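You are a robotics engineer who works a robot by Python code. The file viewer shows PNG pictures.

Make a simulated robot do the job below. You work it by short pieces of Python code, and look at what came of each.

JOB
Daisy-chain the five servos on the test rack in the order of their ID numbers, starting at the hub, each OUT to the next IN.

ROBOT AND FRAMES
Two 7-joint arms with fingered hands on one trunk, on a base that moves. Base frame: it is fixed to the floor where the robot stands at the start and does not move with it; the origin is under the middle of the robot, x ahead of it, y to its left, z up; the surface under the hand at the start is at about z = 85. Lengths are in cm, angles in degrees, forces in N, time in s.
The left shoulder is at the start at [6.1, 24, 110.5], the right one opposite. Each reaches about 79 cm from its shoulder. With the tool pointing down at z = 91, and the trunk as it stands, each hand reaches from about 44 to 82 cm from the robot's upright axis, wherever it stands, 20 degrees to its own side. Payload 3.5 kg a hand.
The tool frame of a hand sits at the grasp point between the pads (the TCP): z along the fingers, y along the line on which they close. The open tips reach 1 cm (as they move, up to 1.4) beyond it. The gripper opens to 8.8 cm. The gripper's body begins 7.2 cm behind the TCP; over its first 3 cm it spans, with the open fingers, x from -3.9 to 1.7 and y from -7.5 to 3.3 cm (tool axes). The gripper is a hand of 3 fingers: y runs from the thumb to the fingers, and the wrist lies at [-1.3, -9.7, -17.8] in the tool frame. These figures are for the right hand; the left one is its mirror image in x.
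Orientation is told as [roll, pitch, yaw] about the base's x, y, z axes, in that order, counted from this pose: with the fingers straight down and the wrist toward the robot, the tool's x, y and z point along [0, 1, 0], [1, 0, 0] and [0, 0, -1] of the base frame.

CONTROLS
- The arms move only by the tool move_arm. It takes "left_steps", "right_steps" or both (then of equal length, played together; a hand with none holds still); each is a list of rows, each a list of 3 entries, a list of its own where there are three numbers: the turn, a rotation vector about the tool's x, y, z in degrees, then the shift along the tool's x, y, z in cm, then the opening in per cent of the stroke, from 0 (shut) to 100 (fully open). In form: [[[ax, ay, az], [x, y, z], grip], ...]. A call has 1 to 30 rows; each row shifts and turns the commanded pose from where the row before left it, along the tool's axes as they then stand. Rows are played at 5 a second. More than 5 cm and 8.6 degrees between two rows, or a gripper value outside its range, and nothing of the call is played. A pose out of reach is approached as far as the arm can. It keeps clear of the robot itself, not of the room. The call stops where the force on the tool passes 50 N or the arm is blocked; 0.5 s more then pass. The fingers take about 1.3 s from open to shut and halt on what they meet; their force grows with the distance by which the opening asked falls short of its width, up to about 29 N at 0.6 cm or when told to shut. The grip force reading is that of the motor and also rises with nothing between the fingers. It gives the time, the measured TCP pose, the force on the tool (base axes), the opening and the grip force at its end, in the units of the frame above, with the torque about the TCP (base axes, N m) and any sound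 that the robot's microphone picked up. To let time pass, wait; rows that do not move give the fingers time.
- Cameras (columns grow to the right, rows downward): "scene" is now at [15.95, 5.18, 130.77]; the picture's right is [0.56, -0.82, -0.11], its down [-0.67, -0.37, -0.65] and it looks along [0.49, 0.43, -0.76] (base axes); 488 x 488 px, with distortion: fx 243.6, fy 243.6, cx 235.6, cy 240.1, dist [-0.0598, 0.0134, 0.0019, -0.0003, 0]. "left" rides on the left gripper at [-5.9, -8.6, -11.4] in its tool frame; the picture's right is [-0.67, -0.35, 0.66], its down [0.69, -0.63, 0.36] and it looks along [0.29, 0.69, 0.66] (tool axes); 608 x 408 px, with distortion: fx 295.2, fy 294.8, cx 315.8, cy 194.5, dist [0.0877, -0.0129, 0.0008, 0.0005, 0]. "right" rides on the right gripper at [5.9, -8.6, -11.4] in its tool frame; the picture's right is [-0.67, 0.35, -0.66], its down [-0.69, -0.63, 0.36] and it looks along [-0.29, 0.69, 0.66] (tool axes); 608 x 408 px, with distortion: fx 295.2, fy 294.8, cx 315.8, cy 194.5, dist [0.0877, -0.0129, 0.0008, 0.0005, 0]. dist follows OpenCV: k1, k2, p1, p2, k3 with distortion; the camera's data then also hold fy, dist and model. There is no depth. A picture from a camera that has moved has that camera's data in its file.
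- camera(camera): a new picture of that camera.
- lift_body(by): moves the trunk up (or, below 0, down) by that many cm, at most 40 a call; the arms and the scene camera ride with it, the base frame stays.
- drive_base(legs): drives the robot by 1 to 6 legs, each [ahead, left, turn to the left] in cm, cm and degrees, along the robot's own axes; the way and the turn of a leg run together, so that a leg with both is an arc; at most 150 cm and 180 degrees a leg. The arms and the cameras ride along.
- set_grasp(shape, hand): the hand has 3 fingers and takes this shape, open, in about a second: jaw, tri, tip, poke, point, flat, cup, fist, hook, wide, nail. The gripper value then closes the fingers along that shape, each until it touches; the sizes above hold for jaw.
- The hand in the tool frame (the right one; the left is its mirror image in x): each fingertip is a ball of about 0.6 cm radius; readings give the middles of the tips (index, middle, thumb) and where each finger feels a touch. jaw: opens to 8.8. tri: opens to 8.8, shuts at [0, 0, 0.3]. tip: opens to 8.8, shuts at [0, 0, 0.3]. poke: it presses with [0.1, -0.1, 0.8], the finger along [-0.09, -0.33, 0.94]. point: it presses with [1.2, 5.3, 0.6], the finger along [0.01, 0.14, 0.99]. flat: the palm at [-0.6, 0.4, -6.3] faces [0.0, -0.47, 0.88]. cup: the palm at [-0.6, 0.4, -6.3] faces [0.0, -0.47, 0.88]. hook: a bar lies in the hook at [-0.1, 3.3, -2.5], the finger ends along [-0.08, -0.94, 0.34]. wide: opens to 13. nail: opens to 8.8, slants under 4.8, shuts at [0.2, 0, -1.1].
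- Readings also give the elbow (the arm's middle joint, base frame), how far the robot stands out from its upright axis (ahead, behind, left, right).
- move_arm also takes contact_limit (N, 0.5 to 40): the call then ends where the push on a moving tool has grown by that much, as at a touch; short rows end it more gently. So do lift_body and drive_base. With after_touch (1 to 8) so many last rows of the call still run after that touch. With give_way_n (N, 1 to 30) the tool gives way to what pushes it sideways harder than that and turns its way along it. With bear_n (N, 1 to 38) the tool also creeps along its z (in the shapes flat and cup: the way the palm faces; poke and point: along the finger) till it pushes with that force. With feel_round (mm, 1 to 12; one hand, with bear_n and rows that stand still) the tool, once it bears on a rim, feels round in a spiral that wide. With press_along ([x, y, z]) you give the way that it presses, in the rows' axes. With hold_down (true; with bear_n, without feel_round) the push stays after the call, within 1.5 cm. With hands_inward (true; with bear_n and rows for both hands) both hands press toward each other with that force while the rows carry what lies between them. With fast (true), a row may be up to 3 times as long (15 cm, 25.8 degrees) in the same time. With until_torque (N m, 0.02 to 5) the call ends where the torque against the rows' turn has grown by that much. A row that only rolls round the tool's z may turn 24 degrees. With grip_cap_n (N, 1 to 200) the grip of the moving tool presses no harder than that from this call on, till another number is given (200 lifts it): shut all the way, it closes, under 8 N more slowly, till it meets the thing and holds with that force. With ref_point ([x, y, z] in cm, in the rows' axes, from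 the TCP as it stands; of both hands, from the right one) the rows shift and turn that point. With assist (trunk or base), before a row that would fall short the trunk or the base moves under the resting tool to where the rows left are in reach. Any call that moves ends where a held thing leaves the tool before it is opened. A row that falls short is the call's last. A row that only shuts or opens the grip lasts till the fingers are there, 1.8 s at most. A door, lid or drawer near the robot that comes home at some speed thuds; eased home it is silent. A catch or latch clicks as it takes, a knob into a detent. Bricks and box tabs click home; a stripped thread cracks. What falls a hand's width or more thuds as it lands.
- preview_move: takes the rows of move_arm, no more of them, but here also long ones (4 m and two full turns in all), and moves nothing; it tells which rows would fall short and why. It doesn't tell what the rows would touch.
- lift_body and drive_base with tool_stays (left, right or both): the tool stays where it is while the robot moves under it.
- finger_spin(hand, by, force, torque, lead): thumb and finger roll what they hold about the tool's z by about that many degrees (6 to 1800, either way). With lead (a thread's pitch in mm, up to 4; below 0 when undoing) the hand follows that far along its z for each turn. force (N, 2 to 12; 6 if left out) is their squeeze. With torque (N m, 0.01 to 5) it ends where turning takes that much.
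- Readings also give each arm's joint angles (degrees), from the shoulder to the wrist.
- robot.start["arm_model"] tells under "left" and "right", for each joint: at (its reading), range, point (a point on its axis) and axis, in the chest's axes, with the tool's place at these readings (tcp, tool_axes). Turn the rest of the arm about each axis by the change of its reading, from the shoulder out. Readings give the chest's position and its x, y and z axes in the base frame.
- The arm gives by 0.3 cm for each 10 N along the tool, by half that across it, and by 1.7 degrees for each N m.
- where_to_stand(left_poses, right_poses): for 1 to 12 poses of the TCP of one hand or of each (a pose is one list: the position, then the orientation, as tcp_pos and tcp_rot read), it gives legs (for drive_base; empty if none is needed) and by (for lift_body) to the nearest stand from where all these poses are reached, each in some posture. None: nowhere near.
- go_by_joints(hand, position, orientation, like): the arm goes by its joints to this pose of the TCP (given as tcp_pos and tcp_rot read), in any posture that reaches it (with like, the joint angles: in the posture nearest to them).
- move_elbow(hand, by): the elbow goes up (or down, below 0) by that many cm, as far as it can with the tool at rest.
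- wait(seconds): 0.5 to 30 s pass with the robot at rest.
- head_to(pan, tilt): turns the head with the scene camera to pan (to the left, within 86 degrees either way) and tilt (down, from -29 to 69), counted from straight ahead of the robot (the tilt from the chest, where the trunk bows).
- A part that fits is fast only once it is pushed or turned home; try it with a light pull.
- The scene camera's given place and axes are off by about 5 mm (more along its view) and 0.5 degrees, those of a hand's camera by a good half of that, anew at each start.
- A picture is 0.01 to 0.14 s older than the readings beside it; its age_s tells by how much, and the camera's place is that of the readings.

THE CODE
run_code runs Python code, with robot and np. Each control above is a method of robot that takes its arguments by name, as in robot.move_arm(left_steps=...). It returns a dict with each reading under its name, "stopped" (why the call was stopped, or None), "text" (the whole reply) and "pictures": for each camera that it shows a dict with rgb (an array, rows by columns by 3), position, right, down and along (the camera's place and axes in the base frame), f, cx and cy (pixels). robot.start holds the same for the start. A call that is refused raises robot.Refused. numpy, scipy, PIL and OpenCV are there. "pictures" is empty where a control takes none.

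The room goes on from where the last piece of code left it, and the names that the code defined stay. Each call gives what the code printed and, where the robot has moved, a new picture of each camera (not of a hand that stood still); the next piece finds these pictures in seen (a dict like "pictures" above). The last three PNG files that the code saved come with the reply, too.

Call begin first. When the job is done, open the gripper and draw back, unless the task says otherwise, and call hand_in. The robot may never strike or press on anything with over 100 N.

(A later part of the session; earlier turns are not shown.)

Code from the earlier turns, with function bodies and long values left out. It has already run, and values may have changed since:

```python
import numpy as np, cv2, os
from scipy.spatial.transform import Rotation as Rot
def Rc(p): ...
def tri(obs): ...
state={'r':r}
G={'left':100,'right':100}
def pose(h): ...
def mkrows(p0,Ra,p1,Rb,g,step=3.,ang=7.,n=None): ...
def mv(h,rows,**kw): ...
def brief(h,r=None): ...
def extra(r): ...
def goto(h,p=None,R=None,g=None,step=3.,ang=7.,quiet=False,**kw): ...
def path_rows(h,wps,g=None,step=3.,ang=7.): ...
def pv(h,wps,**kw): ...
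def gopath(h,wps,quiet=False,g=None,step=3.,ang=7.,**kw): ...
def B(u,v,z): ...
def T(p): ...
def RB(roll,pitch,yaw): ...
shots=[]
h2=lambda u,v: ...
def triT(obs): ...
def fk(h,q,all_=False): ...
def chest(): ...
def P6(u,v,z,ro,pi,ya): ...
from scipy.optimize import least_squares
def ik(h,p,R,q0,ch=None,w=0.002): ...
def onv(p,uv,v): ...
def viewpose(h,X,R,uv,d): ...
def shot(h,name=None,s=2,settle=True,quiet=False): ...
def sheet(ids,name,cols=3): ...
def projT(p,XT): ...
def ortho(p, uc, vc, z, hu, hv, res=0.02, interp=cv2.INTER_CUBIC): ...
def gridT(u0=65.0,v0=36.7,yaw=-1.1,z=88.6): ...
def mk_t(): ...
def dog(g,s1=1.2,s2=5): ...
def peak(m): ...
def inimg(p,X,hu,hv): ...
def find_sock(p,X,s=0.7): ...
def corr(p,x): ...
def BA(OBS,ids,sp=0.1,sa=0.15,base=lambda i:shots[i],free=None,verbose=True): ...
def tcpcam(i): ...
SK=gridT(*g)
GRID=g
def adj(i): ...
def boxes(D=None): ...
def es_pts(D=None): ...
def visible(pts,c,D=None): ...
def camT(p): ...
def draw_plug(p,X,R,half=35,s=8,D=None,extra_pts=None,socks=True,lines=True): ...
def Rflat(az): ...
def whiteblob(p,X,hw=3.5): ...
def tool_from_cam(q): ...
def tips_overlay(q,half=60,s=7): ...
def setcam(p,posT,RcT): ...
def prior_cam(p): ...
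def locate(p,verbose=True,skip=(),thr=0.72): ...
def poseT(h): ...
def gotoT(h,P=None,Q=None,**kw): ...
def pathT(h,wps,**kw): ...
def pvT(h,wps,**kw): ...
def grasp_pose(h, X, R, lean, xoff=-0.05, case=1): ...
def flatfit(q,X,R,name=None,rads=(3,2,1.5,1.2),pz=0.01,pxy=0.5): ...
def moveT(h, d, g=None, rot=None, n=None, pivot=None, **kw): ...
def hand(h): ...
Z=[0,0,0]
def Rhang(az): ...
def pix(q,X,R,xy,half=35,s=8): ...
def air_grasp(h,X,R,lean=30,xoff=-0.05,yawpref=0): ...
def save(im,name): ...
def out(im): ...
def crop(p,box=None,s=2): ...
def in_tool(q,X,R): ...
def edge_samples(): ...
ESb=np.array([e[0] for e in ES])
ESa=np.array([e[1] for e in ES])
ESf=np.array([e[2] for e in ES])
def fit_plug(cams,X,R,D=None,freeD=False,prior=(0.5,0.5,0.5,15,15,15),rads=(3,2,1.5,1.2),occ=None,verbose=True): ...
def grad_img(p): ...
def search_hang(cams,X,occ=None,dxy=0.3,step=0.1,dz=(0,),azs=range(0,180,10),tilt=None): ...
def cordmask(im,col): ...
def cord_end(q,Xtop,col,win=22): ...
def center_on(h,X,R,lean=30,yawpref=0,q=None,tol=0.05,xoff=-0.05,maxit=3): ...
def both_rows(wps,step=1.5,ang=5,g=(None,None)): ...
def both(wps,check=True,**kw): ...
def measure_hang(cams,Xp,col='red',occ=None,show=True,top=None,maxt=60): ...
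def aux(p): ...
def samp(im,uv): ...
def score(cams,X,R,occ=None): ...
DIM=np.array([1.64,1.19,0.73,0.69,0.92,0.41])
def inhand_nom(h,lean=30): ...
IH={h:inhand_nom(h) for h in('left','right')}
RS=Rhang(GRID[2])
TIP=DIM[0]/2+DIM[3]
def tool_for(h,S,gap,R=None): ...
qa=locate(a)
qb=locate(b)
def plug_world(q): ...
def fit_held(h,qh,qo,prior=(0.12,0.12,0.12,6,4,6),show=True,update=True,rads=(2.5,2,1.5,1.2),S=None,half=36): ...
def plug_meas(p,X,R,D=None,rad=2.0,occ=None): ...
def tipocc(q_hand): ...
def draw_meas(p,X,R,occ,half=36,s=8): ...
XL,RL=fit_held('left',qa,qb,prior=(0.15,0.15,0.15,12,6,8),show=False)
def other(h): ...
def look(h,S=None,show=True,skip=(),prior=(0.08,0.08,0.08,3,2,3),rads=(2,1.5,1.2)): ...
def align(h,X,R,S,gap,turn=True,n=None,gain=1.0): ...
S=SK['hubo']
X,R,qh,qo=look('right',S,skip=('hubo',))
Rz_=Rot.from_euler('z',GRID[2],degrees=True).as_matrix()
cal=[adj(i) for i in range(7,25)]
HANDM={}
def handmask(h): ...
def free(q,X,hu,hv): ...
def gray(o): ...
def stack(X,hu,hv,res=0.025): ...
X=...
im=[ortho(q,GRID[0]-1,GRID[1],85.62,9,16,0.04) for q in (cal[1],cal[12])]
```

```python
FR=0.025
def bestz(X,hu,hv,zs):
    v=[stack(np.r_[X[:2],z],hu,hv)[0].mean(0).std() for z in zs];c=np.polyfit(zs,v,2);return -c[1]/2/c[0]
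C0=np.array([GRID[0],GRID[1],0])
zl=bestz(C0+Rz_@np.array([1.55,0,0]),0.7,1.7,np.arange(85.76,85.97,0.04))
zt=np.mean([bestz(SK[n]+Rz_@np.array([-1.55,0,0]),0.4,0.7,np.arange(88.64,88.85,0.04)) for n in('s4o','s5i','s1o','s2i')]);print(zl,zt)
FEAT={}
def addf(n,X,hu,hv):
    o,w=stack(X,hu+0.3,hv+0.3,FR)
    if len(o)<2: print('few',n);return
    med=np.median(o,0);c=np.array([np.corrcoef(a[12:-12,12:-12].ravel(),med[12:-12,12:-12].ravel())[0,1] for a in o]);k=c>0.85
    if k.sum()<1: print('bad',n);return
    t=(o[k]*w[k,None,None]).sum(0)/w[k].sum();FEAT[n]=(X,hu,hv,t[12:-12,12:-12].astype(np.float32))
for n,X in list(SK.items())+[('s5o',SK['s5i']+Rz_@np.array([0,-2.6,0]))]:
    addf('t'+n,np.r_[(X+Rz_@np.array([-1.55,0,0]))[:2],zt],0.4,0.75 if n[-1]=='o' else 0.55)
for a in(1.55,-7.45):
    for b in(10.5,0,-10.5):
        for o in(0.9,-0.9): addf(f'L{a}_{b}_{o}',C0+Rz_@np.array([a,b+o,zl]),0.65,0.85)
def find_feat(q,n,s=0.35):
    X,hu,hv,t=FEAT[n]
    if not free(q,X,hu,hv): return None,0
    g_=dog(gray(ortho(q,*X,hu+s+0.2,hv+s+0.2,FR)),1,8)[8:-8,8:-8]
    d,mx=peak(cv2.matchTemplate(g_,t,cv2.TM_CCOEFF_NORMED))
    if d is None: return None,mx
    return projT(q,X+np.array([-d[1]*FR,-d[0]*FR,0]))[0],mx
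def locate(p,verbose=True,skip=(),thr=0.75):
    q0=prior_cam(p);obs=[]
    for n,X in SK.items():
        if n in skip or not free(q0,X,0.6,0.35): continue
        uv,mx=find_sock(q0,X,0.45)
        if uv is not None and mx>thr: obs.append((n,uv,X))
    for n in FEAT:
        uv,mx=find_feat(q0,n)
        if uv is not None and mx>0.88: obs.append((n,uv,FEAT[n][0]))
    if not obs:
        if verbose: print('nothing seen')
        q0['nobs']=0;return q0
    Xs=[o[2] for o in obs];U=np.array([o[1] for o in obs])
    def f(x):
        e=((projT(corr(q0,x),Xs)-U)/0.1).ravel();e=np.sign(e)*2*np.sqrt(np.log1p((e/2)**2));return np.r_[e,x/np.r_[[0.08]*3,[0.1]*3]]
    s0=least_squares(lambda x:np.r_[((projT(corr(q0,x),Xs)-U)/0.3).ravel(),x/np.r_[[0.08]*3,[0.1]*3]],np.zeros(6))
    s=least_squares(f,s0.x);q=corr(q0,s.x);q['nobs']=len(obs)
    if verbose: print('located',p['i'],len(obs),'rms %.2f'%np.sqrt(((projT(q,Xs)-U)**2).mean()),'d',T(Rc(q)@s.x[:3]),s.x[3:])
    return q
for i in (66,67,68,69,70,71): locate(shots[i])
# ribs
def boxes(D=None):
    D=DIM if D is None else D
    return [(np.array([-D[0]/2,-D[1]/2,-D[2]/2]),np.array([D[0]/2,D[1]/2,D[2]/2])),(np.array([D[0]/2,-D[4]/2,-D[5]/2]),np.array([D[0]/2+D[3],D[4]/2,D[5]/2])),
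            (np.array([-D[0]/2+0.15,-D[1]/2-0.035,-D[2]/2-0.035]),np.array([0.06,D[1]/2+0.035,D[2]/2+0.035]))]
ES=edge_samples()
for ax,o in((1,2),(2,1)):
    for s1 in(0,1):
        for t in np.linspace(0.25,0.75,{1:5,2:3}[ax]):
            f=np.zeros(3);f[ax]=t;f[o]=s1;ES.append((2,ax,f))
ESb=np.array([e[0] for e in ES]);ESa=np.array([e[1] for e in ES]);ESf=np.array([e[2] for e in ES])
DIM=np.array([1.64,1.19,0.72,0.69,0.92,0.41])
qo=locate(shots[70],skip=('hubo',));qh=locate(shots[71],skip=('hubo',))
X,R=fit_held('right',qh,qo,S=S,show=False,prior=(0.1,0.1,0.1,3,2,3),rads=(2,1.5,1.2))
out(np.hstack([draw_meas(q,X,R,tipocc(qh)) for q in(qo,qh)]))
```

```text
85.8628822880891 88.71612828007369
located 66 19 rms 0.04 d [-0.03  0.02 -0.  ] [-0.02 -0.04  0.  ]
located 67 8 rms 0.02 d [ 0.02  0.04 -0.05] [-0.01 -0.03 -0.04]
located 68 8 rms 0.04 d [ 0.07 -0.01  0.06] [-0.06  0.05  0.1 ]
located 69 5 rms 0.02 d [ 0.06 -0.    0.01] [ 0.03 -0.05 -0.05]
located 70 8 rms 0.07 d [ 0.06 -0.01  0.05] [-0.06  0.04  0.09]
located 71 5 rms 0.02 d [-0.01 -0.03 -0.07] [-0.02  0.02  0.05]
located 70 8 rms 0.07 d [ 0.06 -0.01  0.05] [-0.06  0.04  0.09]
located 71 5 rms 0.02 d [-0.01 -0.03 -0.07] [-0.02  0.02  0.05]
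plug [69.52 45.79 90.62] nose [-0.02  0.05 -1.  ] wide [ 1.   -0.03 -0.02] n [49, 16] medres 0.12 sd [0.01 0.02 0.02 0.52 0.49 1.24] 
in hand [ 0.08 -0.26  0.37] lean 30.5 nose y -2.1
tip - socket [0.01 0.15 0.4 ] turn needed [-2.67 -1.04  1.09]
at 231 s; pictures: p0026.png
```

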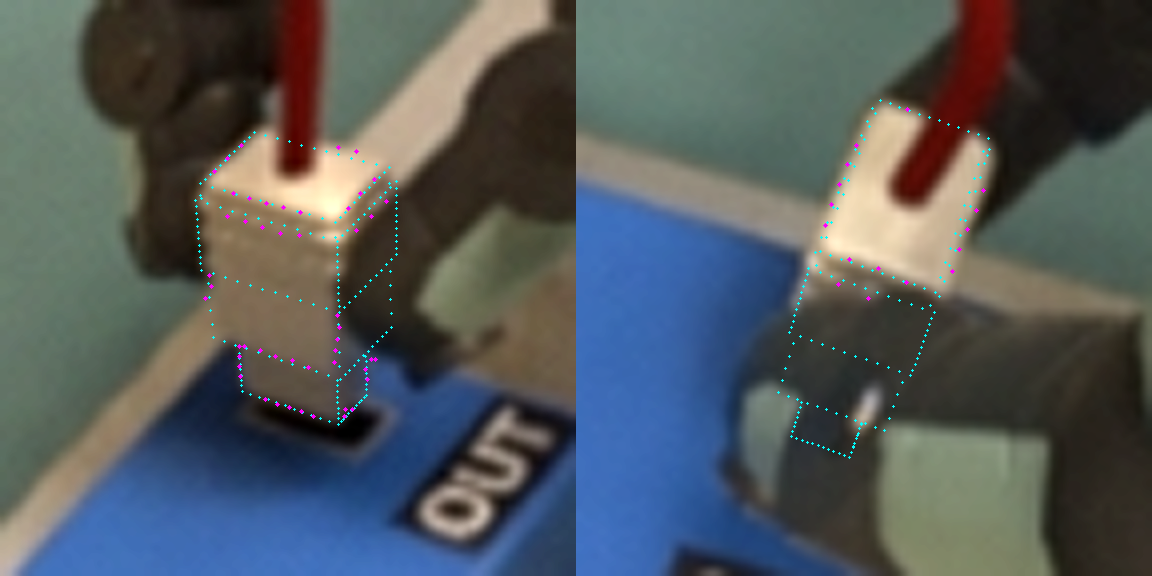

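```python
r=align('right',X,R,S,0.15,gain=0.6);hand('right')
X,R,qh,qo=look('right',S,skip=('hubo',))
```

```text
right T [69.53 45.41 90.7 ] rpy [31.5 -1.5 -7.8] F [-1.02 -0.14 -0.4 ] M [-0.   -0.01  0.01] op 0.71 gf 7.3 tips [[0.11, 0.78, 0.4], [0.0, -1.09, 0.15]] stop None ['left_touch: [[-0.07, 0.4, 0.29], -, [-0.05, -0.79, 0.19]]', 'right_touch: [[0.0, 0.4, 0.27], -, [0.05, -0.85, 0.28]]']
sockets seen 7 5
plug [69.34 45.65 90.42] nose [-0.01  0.02 -1.  ] wide [ 1.   -0.03 -0.01] n [43, 15] medres 0.13 sd [0.02 0.02 0.02 0.53 0.63 1.3 ] 
in hand [ 0.07 -0.25  0.37] lean 30.6 nose y -2.0
tip - socket [-0.15 -0.04  0.19] turn needed [-1.02 -0.4   0.85]
at 232 s; pictures: scene, p0027.png
```

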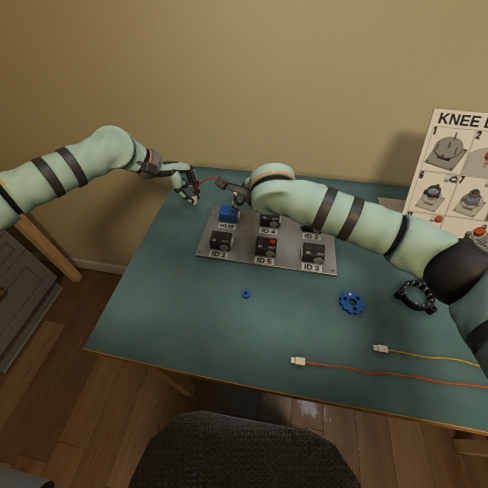

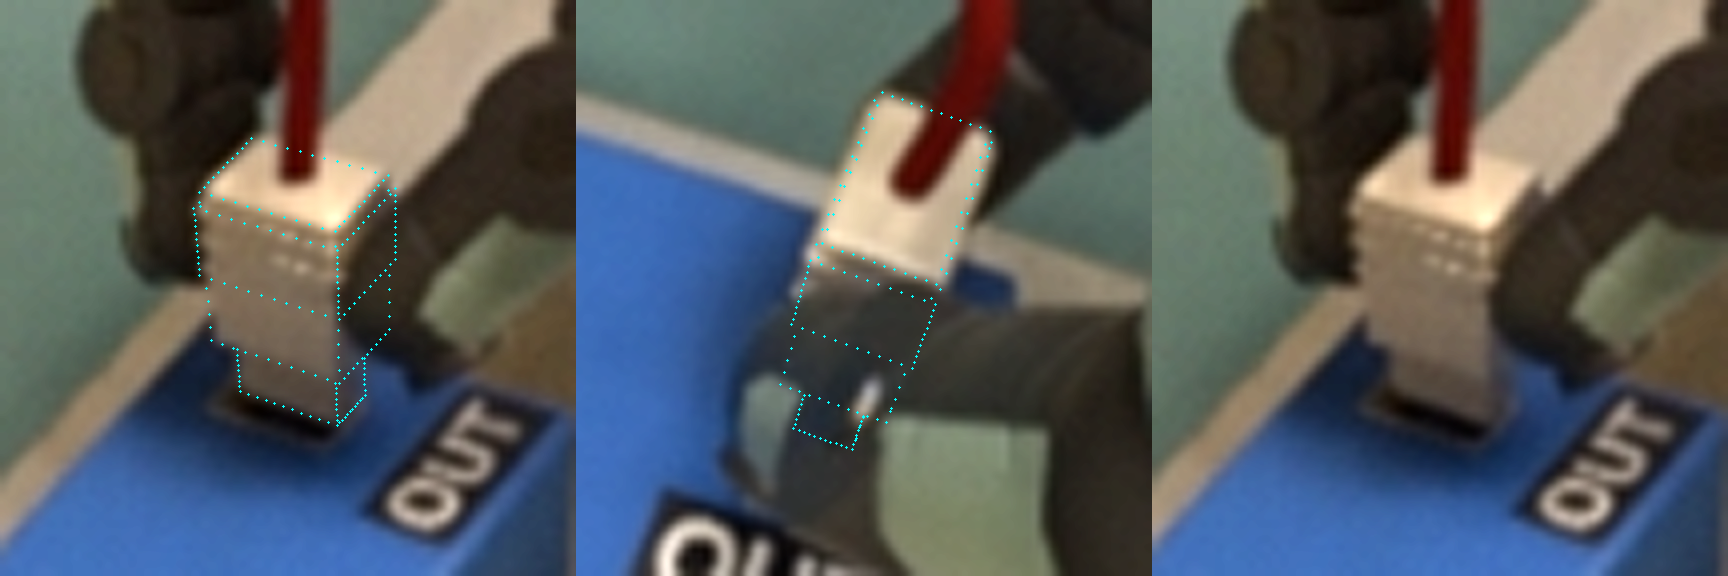

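```python
def tipnow(h,skip=()):
    q=locate(shot(h,quiet=True),False,skip=skip);X,R=plug_world(q);return X+R[:,0]*TIP,q
t0_,q=tipnow('right',('hubo',));print(t0_-S,poseT('right')[0])
for d in ([0,0,0],[0.07,0.02,0],[0.07,0.02,0],[0,0,0.1],[0,0,-0.1],[0,0,0]):
    r=moveT('right',d,n=1);t1,q=tipnow('right',('hubo',));print(d,'moved',t1-t0_,'now',t1-S,poseT('right')[0],state['r']['right_joint angles']);t0_=t1
```

```text
[-0.15 -0.04  0.19] [69.53 45.42 90.72]
[0, 0, 0] moved [-0. -0.  0.] now [-0.15 -0.04  0.19] [69.53 45.42 90.72] [81.7, 23.5, -63.8, 81.1, 55.5, -72.0, 118.5]
[0.07, 0.02, 0] moved [ 0.14  0.01 -0.08] now [-0.   -0.03  0.12] [69.65 45.42 90.56] [81.7, 23.3, -63.8, 80.6, 55.4, -71.7, 118.2]
[0.07, 0.02, 0] moved [ 0. -0. -0.] now [ 0.   -0.03  0.11] [69.66 45.42 90.56] [81.7, 23.3, -63.8, 80.6, 55.4, -71.7, 118.2]
[0, 0, 0.1] moved [0.03 0.08 0.12] now [0.03 0.05 0.24] [69.62 45.51 90.73] [81.9, 23.2, -63.7, 80.5, 55.5, -71.8, 118.2]
[0, 0, -0.1] moved [-0.05 -0.03 -0.08] now [-0.02  0.02  0.16] [69.62 45.37 90.69] [81.8, 23.3, -63.7, 80.6, 55.4, -71.8, 118.2]
[0, 0, 0] moved [-0.  0.  0.] now [-0.02  0.03  0.16] [69.62 45.37 90.69] [81.8, 23.3, -63.7, 80.6, 55.4, -71.8, 118.2]
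at 238 s; pictures: scene
```

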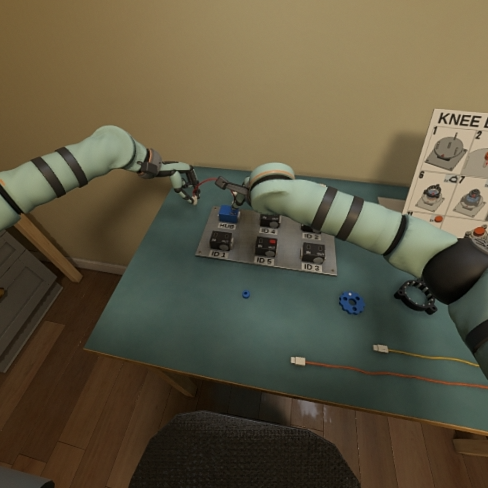

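```python
r=moveT('right',[0,0,-0.9],n=9,contact_limit=3);hand('right')
X,R,qh,qo=look('right',S,skip=('hubo',));hand('right')
```

```text
right T [69.79 45.42 90.24] rpy [31.5 -1.4 -7.7] F [0.68 0.91 0.4 ] M [-0.02 -0.01 -0.04] op 0.87 gf 6.9 tips [[0.11, 0.78, 0.4], [-0.2, -1.19, 0.25]] stop stopped in row 6 (right hand): the force on the tool changed by as much as was asked; the commanded pose now lies on the row's line, as far along as the tool got ['left_touch: [[-0.13, 0.47, 0.31], -, [-0.11, -0.76, 0.2]]', 'right_touch: [[-0.01, 0.47, 0.27], -, [-0.06, -0.76, 0.16]]', "stopped in row 6 (right hand): the force on the tool changed by as much as was asked; the commanded pose now lies on the row's line, as far along as the tool got"]
sockets seen 7 4
plug [69.59 45.69 90.05] nose [-0.03 -0.04 -1.  ] wide [ 1.   -0.02 -0.03] n [43, 16] medres 0.19 sd [0.02 0.02 0.02 0.98 0.76 1.32] 
in hand [ 0.04 -0.25  0.32] lean 34.1 nose y -2.8
tip - socket [ 0.07 -0.09 -0.17] turn needed [ 2.38 -1.67 -0.09]
right T [69.78 45.44 90.24] rpy [31.5 -1.5 -7.9] F [-0.59 -0.95  0.8 ] M [-0.01  0.    0.  ] op 0.87 gf 7.1 tips [[0.11, 0.78, 0.4], [-0.2, -1.19, 0.25]] stop None ['left_mean force: [0.06, -0.2, 0.19]', 'left_touch: [[-0.12, 0.45, 0.3], -, [-0.14, -0.8, 0.25]]', 'right_mean force: [0.18, -0.61, 0.21]', 'right_touch: [[0.02, 0.38, 0.32], -, [0.07, -0.8, 0.18]]']
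at 240 s; pictures: scene, right, p0028.png
```

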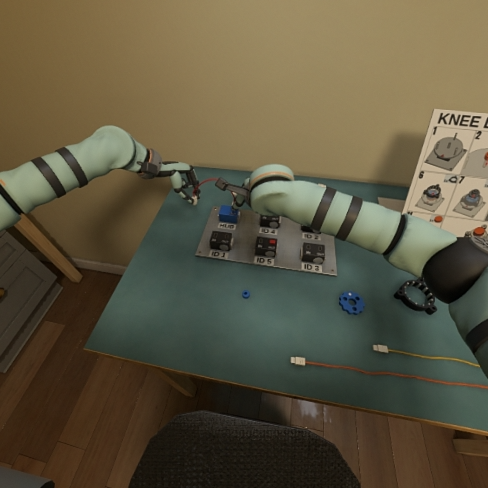

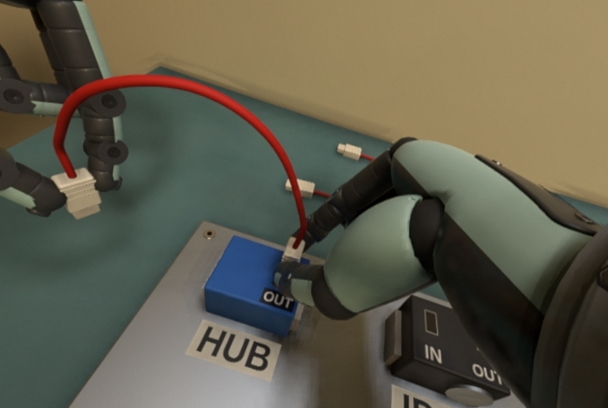

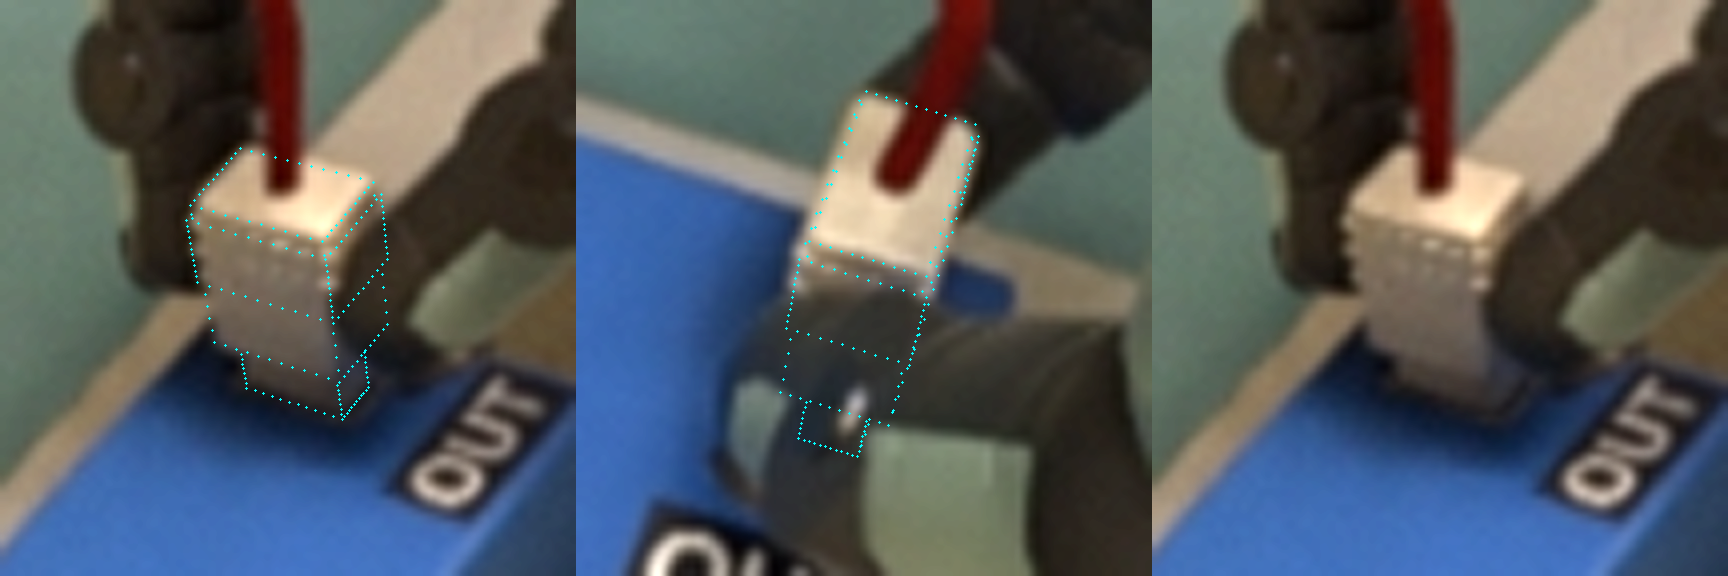

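```python
_tipocc=tipocc
def tipocc(qh):
    f=_tipocc(qh);return lambda p,W: f(p,W)|((W[:,2]<88.74)&(W[:,0]>57)&(W[:,0]<71.5)&(W[:,1]<51))
def meanF(h):
    r=state['r'];return T(r.get(h+'_mean force',r[h+'_force']))
def push(h,S,steps=6,dz=0.12,fmax=9,skip=()):
    for k in range(steps):
        P,Q=poseT(h);rows=[[Z,list(map(float,Q.T@np.array([0,0,-dz]))),G[h]]]+[[Z,Z,G[h]]]*3
        r=mv(h,rows);F=meanF(h);ex=[l for l in extra(r) if not l.startswith(('left_','right_','left joints','right joints'))]
        t,q=tipnow(h,skip);print(k,'tip(rigid)',t-S,'F',F,meanF(h),'gf',r[h+'_gripper_force'],'op',r[h+'_opening'],ex)
        if F[2]>fmax or r['stopped']: break
push('right',S,steps=5,fmax=6,skip=('hubo',))
X,R,qh,qo=look('right',S,skip=('hubo',));hand('right')
```

```text
0 tip(rigid) [ 0.04 -0.08 -0.21] F [ 0.81 -0.39  1.66] [ 0.05 -0.52  1.8 ] gf 6.4 op 0.87 []
1 tip(rigid) [-0.02 -0.05 -0.26] F [ 1.   -0.46  3.61] [ 1.23 -0.67  3.62] gf 6.8 op 0.87 []
2 tip(rigid) [ 0.01 -0.09 -0.33] F [ 0.61 -0.28  5.26] [ 0.68 -0.82  4.93] gf 7.1 op 0.87 []
3 tip(rigid) [ 0.01 -0.12 -0.39] F [-0.59 -0.34  5.68] [-0.34 -0.08  5.93] gf 7.0 op 0.83 []
4 tip(rigid) [ 0.02 -0.14 -0.5 ] F [-0.11 -0.36  6.13] [-0.46 -0.83  5.77] gf 6.9 op 0.83 []
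sockets seen 8 4
plug [69.57 45.67 89.87] nose [-0.03 -0.03 -1.  ] wide [ 1.   -0.03 -0.03] n [35, 12] medres 0.18 sd [0.02 0.02 0.03 0.95 0.85 1.33] 
in hand [ 0.15 -0.21  0.22] lean 33.6 nose y -2.8
tip - socket [ 0.06 -0.09 -0.35] turn needed [ 1.65 -1.48  0.91]
right T [69.7  45.27 89.96] rpy [31.8 -1.5 -7.8] F [-0.2  -0.78  5.9 ] M [ 0.05  0.   -0.01] op 0.83 gf 6.6 tips [[0.19, 0.77, 0.4], [0.0, -1.2, 0.16]] stop None ['left_mean force: [0.05, 0.54, 0.12]', 'left_touch: [[-0.23, 0.39, 0.29], -, [-0.19, -0.82, 0.13]]', 'right_mean force: [-0.57, -0.29, 5.93]', 'right_touch: [[0.09, 0.38, 0.24], -, [0.0, -0.78, 0.19]]']
at 248 s; pictures: scene, right, p0029.png
```

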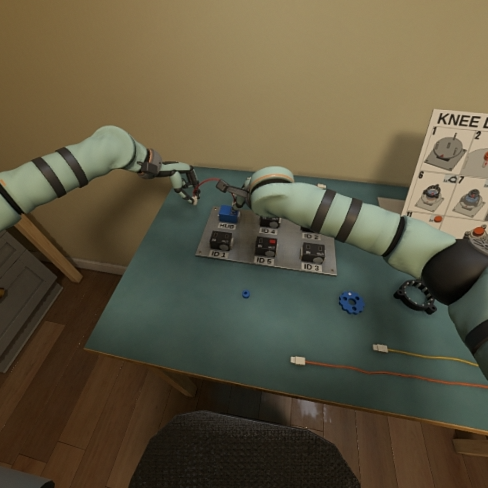

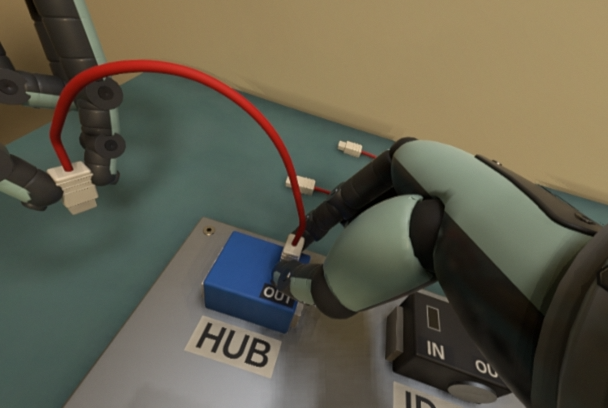

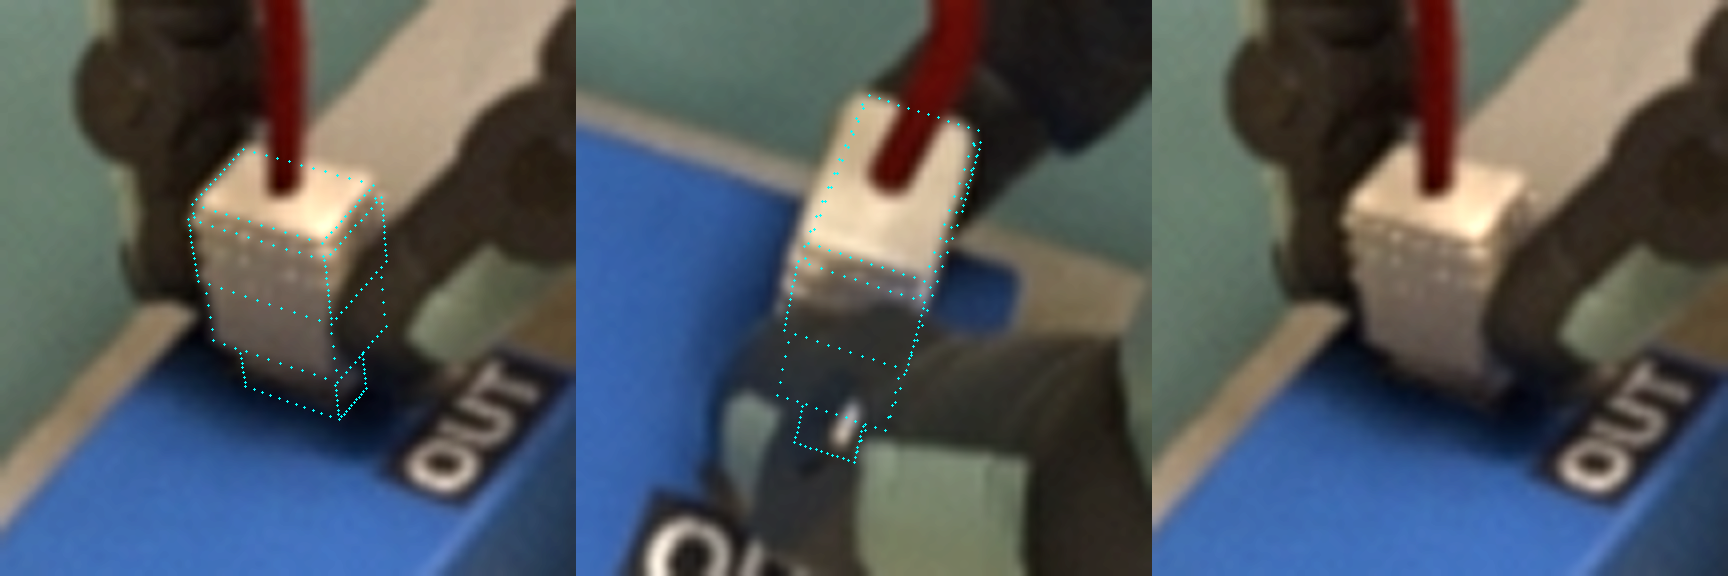

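```python
r=mv('right',[[Z,Z,0]]*3,grip_cap_n=10);hand('right')
push('right',S,steps=4,fmax=10,skip=('hubo',))
X,R,qh,qo=look('right',S,skip=('hubo',),prior=(0.1,0.1,0.15,3,2,3),rads=(2.5,2,1.5,1.2));hand('right')
```

```text
right T [69.69 45.33 89.96] rpy [31.7 -1.5 -7.8] F [-0.17 -0.15  5.7 ] M [-0.    0.05  0.  ] op 0.89 gf 10.0 tips [[0.43, 0.66, 0.4], [0.0, -1.2, 0.16]] stop None ['left_mean force: [-0.05, 0.1, -0.03]', 'left_touch: [[-0.29, 0.39, 0.32], -, [-0.03, -0.8, 0.16]]', 'right_mean force: [-0.25, -0.68, 5.51]', 'right_touch: [[0.29, 0.44, 0.29], -, [0.16, -0.83, 0.12]]']
0 tip(rigid) [ 0.06 -0.07 -0.45] F [-0.8  -1.07  5.47] [-0.24 -1.02  4.94] gf 10.3 op 0.89 []
1 tip(rigid) [ 0.06 -0.02 -0.52] F [-0.58 -1.29  6.84] [-0.57 -1.28  6.76] gf 10.0 op 0.82 []
2 tip(rigid) [ 0.07 -0.01 -0.57] F [-0.19 -1.52  6.98] [-0.13 -2.09  7.33] gf 10.4 op 0.87 []
3 tip(rigid) [ 0.08 -0.05 -0.65] F [-0.23 -0.68  8.3 ] [-0.4  -0.76  8.23] gf 10.3 op 0.89 []
sockets seen 7 4
plug [69.65 45.71 89.64] nose [-0.04 -0.04 -1.  ] wide [ 1.   -0.05 -0.04] n [22, 10] medres 0.12 sd [0.03 0.03 0.04 0.83 0.97 1.91] 
in hand [ 0.19 -0.18  0.15] lean 34.2 nose y -3.7
tip - socket [ 0.11 -0.07 -0.59] turn needed [ 2.24 -2.38  2.1 ]
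right T [69.75 45.49 89.68] rpy [31.7 -1.6 -7.8] F [ 0.13 -0.48  8.2 ] M [ 0.05 -0.01  0.02] op 0.94 gf 10.4 tips [[0.3, 0.62, 0.25], [0.32, -1.34, 0.27]] stop None ['left_mean force: [0.12, -0.18, 0.16]', 'left_touch: [[-0.2, 0.41, 0.32], -, [-0.12, -0.77, 0.21]]', 'right_mean force: [0.2, -0.78, 7.87]', 'right_touch: [[0.26, 0.39, 0.34], -, [0.32, -0.92, 0.19]]']
at 255 s; pictures: scene, right, p0030.png
```

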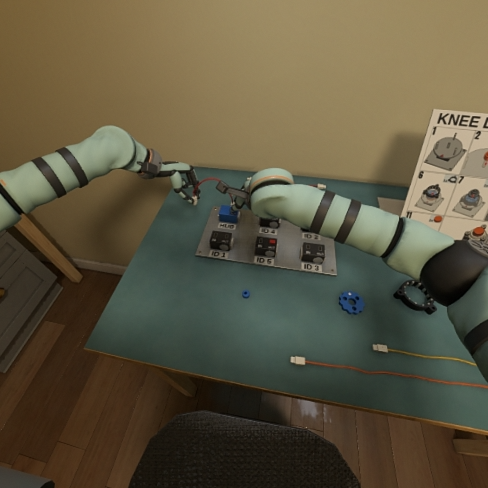

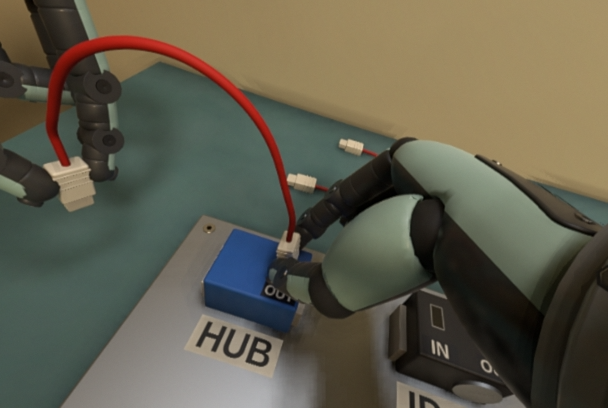

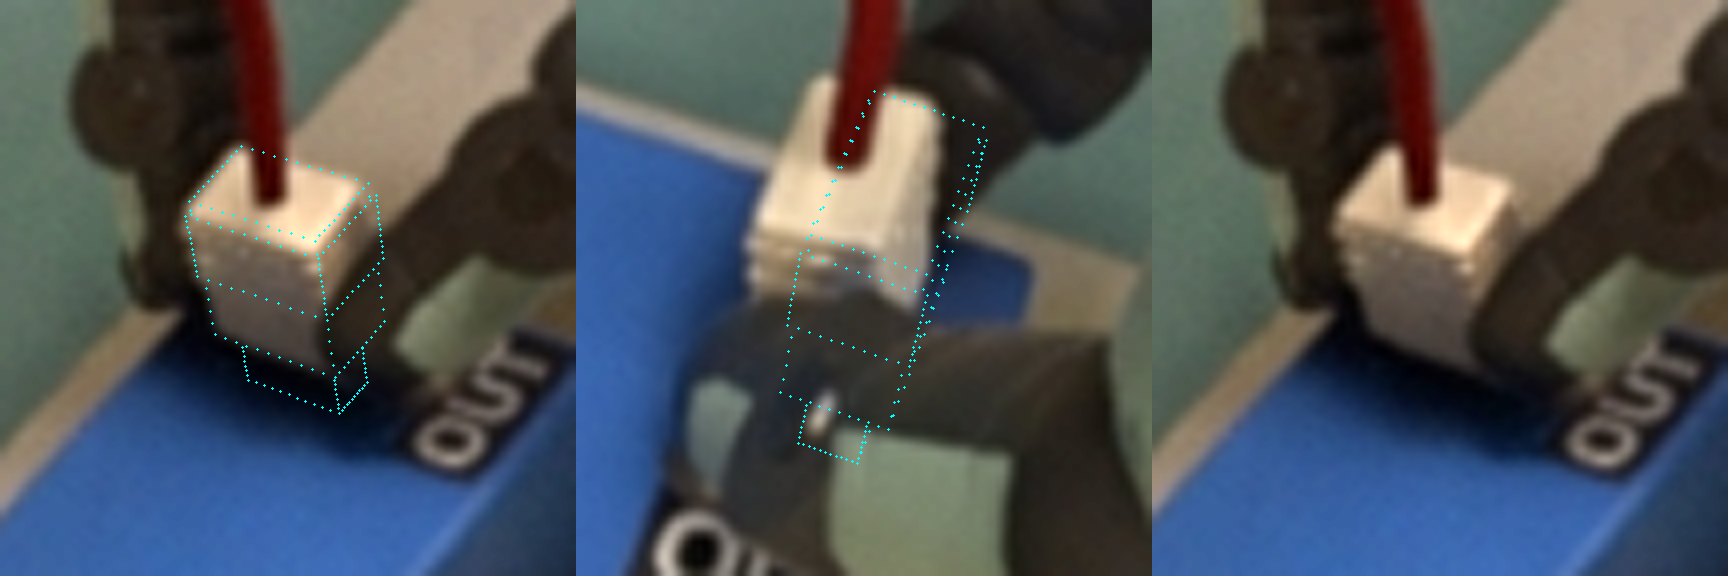

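```python
def refit_global(cams,Xp,Rp,occ,col='red',tilts=range(-20,21,5),azs=(-10,0,10)):
    ends=[(q,cord_end(q,Xp-Rp[:,0]*0.82,col,win=12)) for q in cams];ends=[e for e in ends if e[1] is not None]
    top=Xp-Rp[:,0]*0.82
    if len(ends)>=2: Xt,e=tri(ends);top=T(Xt);print('cord end',top,e)
    res=[]
    for a in tilts:
        for b in tilts:
            for az in azs:
                R=Rot.from_rotvec(np.radians([a,b,0])).as_matrix()@Rflat(az)@Rp;X=top+R[:,0]*0.84;res.append((score(cams,X,R,occ),X,R))
    res.sort(key=lambda t:-t[0]);cand=[]
    for s,X,R in res[:5]:
        X2,R2,_=fit_plug(cams,X,R,prior=(0.12,0.12,0.12,5,5,6),occ=occ,rads=(2,1.5),verbose=False);cand.append((score(cams,X2,R2,occ),X2,R2))
    cand.sort(key=lambda t:-t[0])
    X,R,_=fit_plug(cams,cand[0][1],cand[0][2],prior=(0.12,0.12,0.12,5,5,6),occ=occ,rads=(1.5,1.2));return X,R
X,R=refit_global([qo,qh],X,RS,tipocc(qh))
print('tip',X+R[:,0]*TIP-S,'mouth',X+R[:,0]*((88.72-X[2])/R[2,0])-S)
out(np.hstack([draw_meas(q,X,R,tipocc(qh)) for q in(qo,qh)]))
```

```text
cord end [69.43 46.05 91.11] [array([1.4, 1.3]), array([ 1. , -2.5])]
plug [69.44 46.02 90.  ] nose [-0.13 -0.05 -0.99] wide [ 0.99 -0.03 -0.13] n [27, 22] medres 0.18 sd [0.02 0.01 0.02 0.83 1.05 1.68] 
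tip [-0.23  0.23 -0.21] mouth [-0.2   0.24  0.  ]
at 255 s; pictures: p0031.png
```

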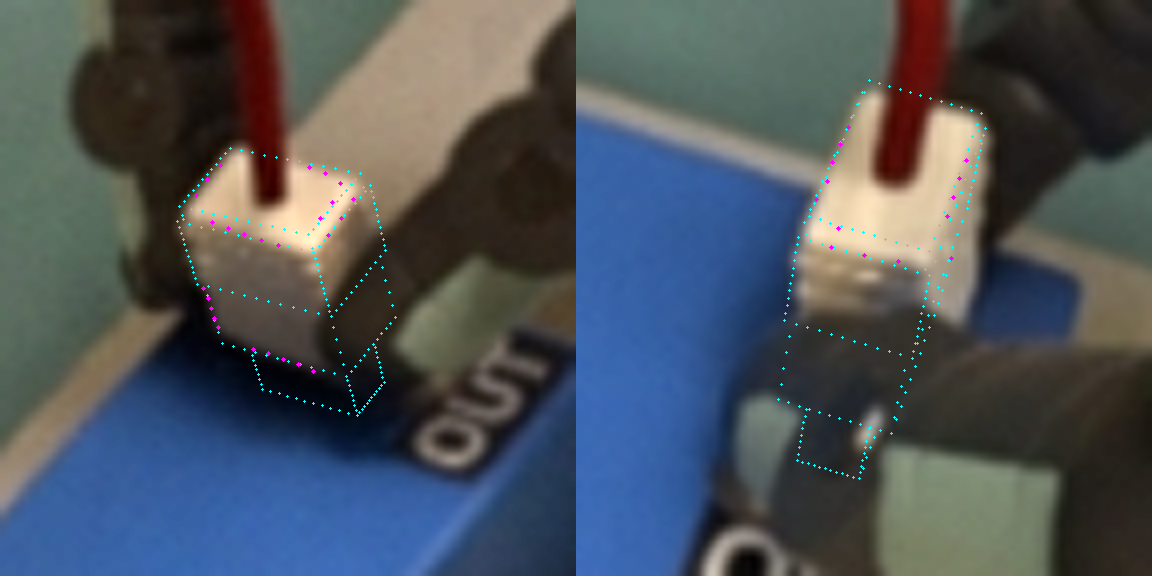

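```python
def fit_in_socket(cams,S,occ,depths=np.arange(0,0.81,0.1),tilts=range(-18,19,3),verbose=True,show=True,sxy=0.05):
    res=[]
    for d in depths:
        for a in tilts:
            for b in (-6,-3,0,3,6):
                R=Rot.from_rotvec(np.radians([a,b,0])).as_matrix()@RS;X=S+R[:,0]*(d-TIP);res.append((score(cams,X,R,occ),d,a,b))
    res.sort(key=lambda t:-t[0]);best=None
    for s,d,a,b in res[:4]:
        x=np.array([0,0,d,a,b,0.])
        def un(x):
            R=Rot.from_rotvec(np.radians([x[3],x[4],0])).as_matrix()@Rflat(x[5])@RS;return S+[x[0],x[1],0]+R[:,0]*(x[2]-TIP),R
        for rad in(2,1.5,1.2):
            X,R=un(x);M=[plug_meas(p,X,R,None,rad,occ[k] if isinstance(occ,list) else occ) for k,p in enumerate(cams)]
            def f(x):
                X,R=un(x);W=es_pts()@R.T+X;r_=[]
                for p,m in zip(cams,M):
                    if not m: continue
                    e=((projT(p,W[[a[0] for a in m]])-np.array([a[1] for a in m]))*np.array([a[2] for a in m])).sum(1)
                    c=0.3*rad;r_.append(np.sign(e)*c*np.sqrt(np.log1p((e/c)**2))*np.array([a[3] for a in m])/0.45)
                return np.r_[np.concatenate(r_) if r_ else [],x/np.array([sxy,sxy,10,15,8,5])]
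            x=least_squares(f,x).x
        X,R=un(x);sc=score(cams,X,R,occ)
        if best is None or sc>best[0]: best=(sc,x,X,R)
    sc,x,X,R=best
    if verbose: print('in socket: off',x[:2],'depth %.2f'%x[2],'tilt u,v,yaw',x[3:],'top',X-R[:,0]*DIM[0]/2-S,'score %.1f'%sc)
    if show: out(np.hstack([draw_meas(q,X,R,occ[k] if isinstance(occ,list) else occ) for k,q in enumerate(cams)]+[draw_plug(cams[0],X,R,half=36,lines=False)]))
    return X,R,x
def look2(h,S,skip=(),show=True):
    a=shot(other(h),quiet=True);b=shot(h,settle=False,quiet=True)
    qo=locate(a,False,skip=skip);qh=locate(b,False,skip=skip)
    X,R,x=fit_in_socket([qo,qh],S,tipocc(qh),show=show);print('plug in tool',in_tool(qh,X,R)[0]);return X,R,x,qh,qo
X,R,x=fit_in_socket([qo,qh],S,tipocc(qh))
r=moveT('right',[0,-0.05,0.3],n=3);hand('right')
X,R,x,qh,qo=look2('right',S,('hubo',));hand('right')
```

```text
in socket: off [0.01 0.03] depth 0.30 tilt u,v,yaw [-9.65  0.63 -1.25] top [0.03 0.37 2.  ] score 12.0
right T [69.76 45.52 89.63] rpy [31.6 -1.5 -7.8] F [-1.07 -2.16  5.8 ] M [0.02 0.02 0.  ] op 0.94 gf 10.0 tips [[0.27, 0.56, 0.32], [0.22, -1.25, 0.23]] stop None ['left_touch: [[-0.09, 0.38, 0.31], -, [-0.13, -0.82, 0.14]]', 'right_touch: [[0.3, 0.3, 0.36], -, [0.16, -0.88, 0.17]]']
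in socket: off [0.01 0.02] depth 0.30 tilt u,v,yaw [-10.44   0.52  -0.98] top [0.03 0.39 2.  ] score 12.6
plug in tool [ 0.45 -0.37  0.05]
right T [69.76 45.52 89.64] rpy [31.5 -1.5 -7.8] F [-0.01 -1.93  3.5 ] M [0.02 0.01 0.02] op 0.94 gf 10.1 tips [[0.27, 0.56, 0.32], [0.22, -1.25, 0.23]] stop None ['left_mean force: [-0.17, 0.39, 0.26]', 'left_touch: [[-0.18, 0.4, 0.32], -, [-0.17, -0.84, 0.12]]', 'right_mean force: [0.61, -1.81, 4.3]', 'right_touch: [[0.33, 0.33, 0.28], -, [0.17, -0.91, 0.21]]']
at 256 s; pictures: scene, p0032.png, p0033.png
```

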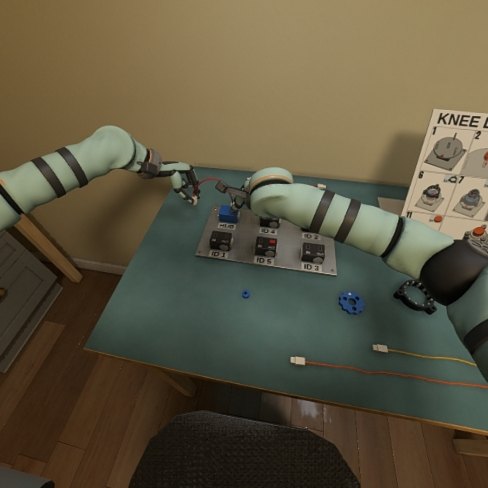

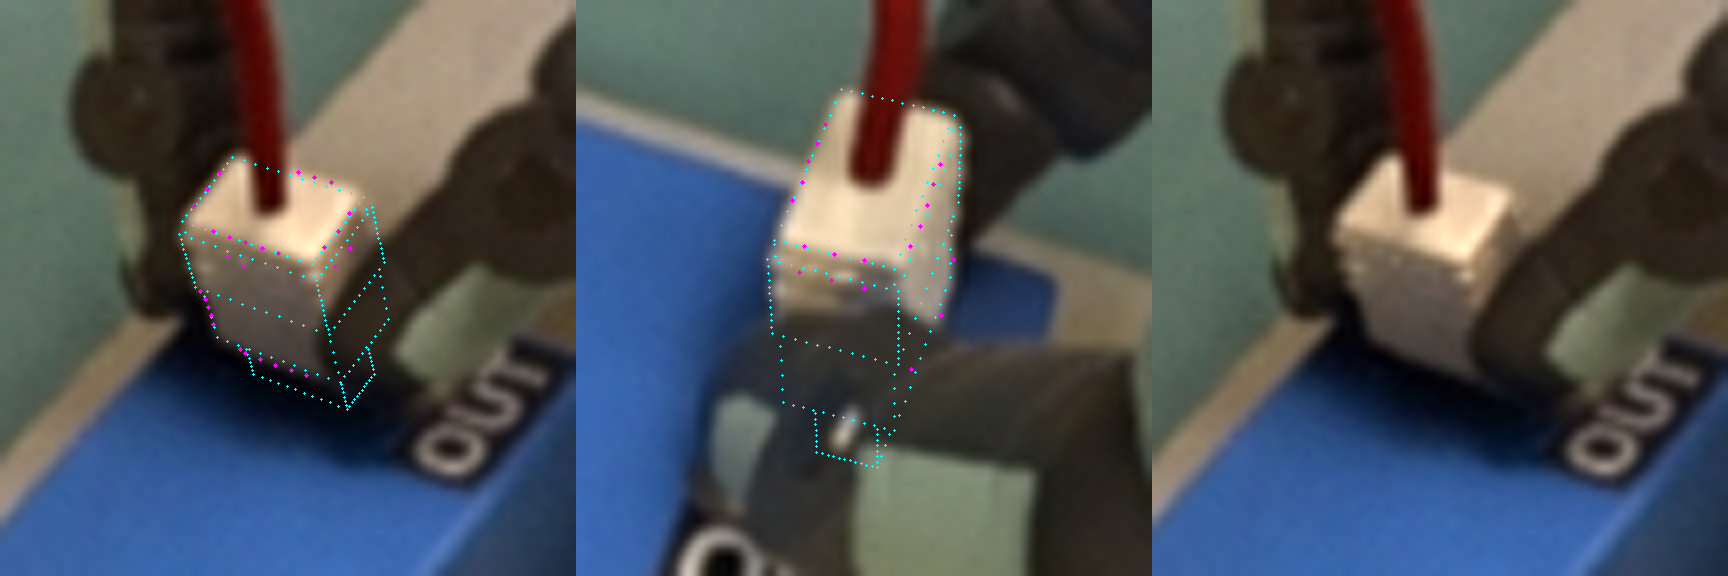

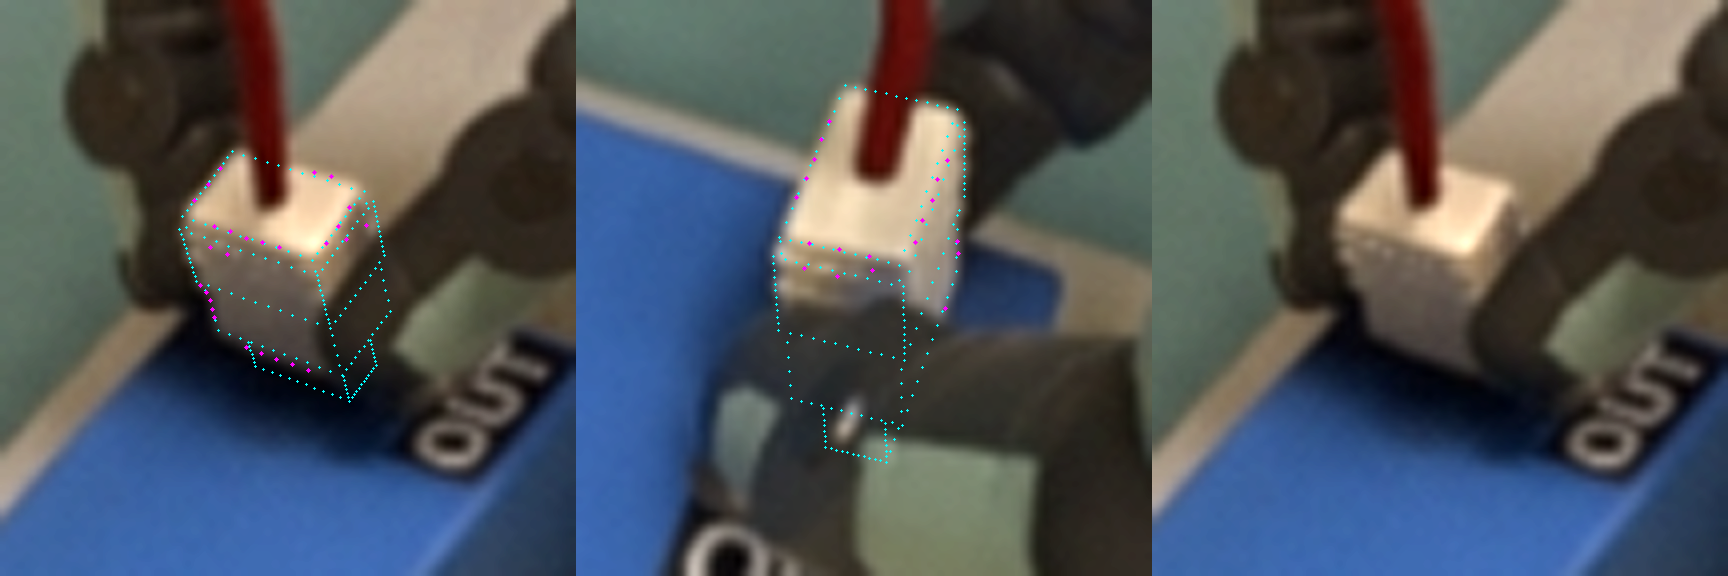

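```python
def nudge(h,d,hold=3,**kw):
    P,Q=poseT(h);n=max(1,int(np.ceil(np.linalg.norm(d)/0.15)))
    rows=[[Z,list(map(float,Q.T@np.array(d,float)/n)),G[h]]]*n+[[Z,Z,G[h]]]*hold
    r=mv(h,rows,**kw);ex=[l for l in extra(r) if not l.startswith(('left_','right_','left joints','right joints'))]
    print('nudge',np.round(d,2),'F',meanF(h),'gf',r[h+'_gripper_force'],'op',r[h+'_opening'],'touch',r.get(h+'_touch'),ex);return r
r=nudge('right',[0,-0.3,0.1])
X,R,x,qh,qo=look2('right',S,('hubo',));print(meanF('right'))
```

```text
nudge [ 0.  -0.3  0.1] F [0.52 1.58 2.49] gf 10.2 op 0.95 touch [[0.21, 0.21, 0.3], None, [0.18, -0.92, 0.21]] []
in socket: off [-0.01 -0.02] depth 0.31 tilt u,v,yaw [ 1.52 -0.37 -0.44] top [-0.02 -0.07  2.02] score 14.3
plug in tool [ 0.4  -0.36  0.1 ]
[0.79 1.73 2.68]
at 258 s; pictures: scene, p0034.png
```

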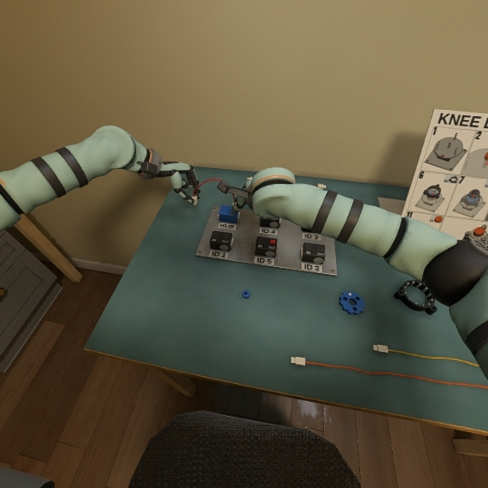

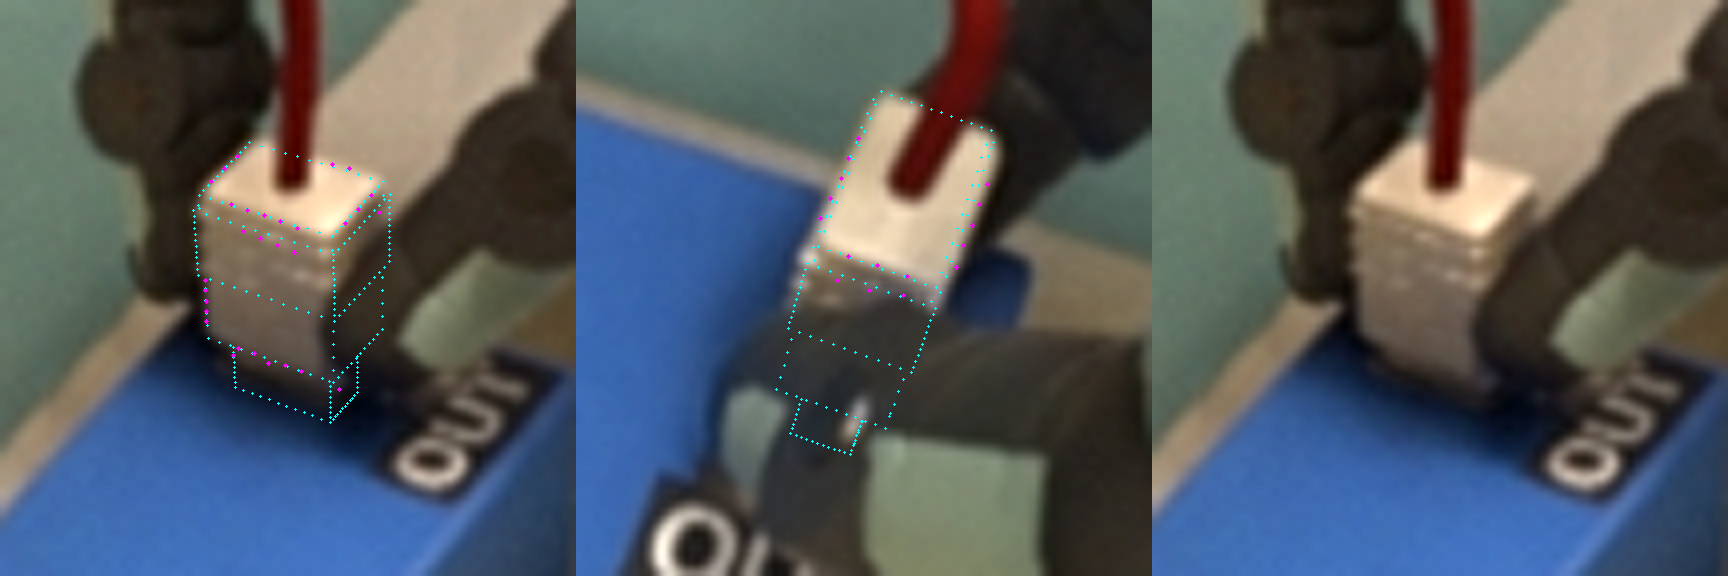

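```python
for k in range(3):
    r=nudge('right',[0,-0.02,-0.2])
    X,R,x,qh,qo=look2('right',S,('hubo',),show=(k==2));print(meanF('right'))
    if meanF('right')[2]>12 or abs(x[3])>6: break
if k<2: fit_in_socket([qo,qh],S,tipocc(qh))
```

```text
nudge [ 0.   -0.02 -0.2 ] F [-0.69  1.76  5.47] gf 10.6 op 0.82 touch [[0.2, 0.46, 0.25], None, [0.3, -0.87, 0.24]] []
in socket: off [ 0.   -0.03] depth 0.32 tilt u,v,yaw [ 3.86  0.76 -0.35] top [ 0.03 -0.16  2.  ] score 14.0
plug in tool [ 0.4  -0.33  0.06]
[-0.62  1.58  5.6 ]
nudge [ 0.   -0.02 -0.2 ] F [0.01 2.4  8.17] gf 9.5 op 0.89 touch [[0.18, 0.27, 0.28], None, [0.09, -0.92, 0.36]] []
in socket: off [0.01 0.02] depth 0.28 tilt u,v,yaw [11.69 -3.55 -2.33] top [-0.12 -0.39  2.  ] score 13.0
plug in tool [ 0.38 -0.39 -0.07]
[0.14 2.54 8.32]
in socket: off [0.01 0.02] depth 0.28 tilt u,v,yaw [11.69 -3.55 -2.33] top [-0.12 -0.39  2.  ] score 13.0
at 261 s; pictures: scene, p0035.png
```

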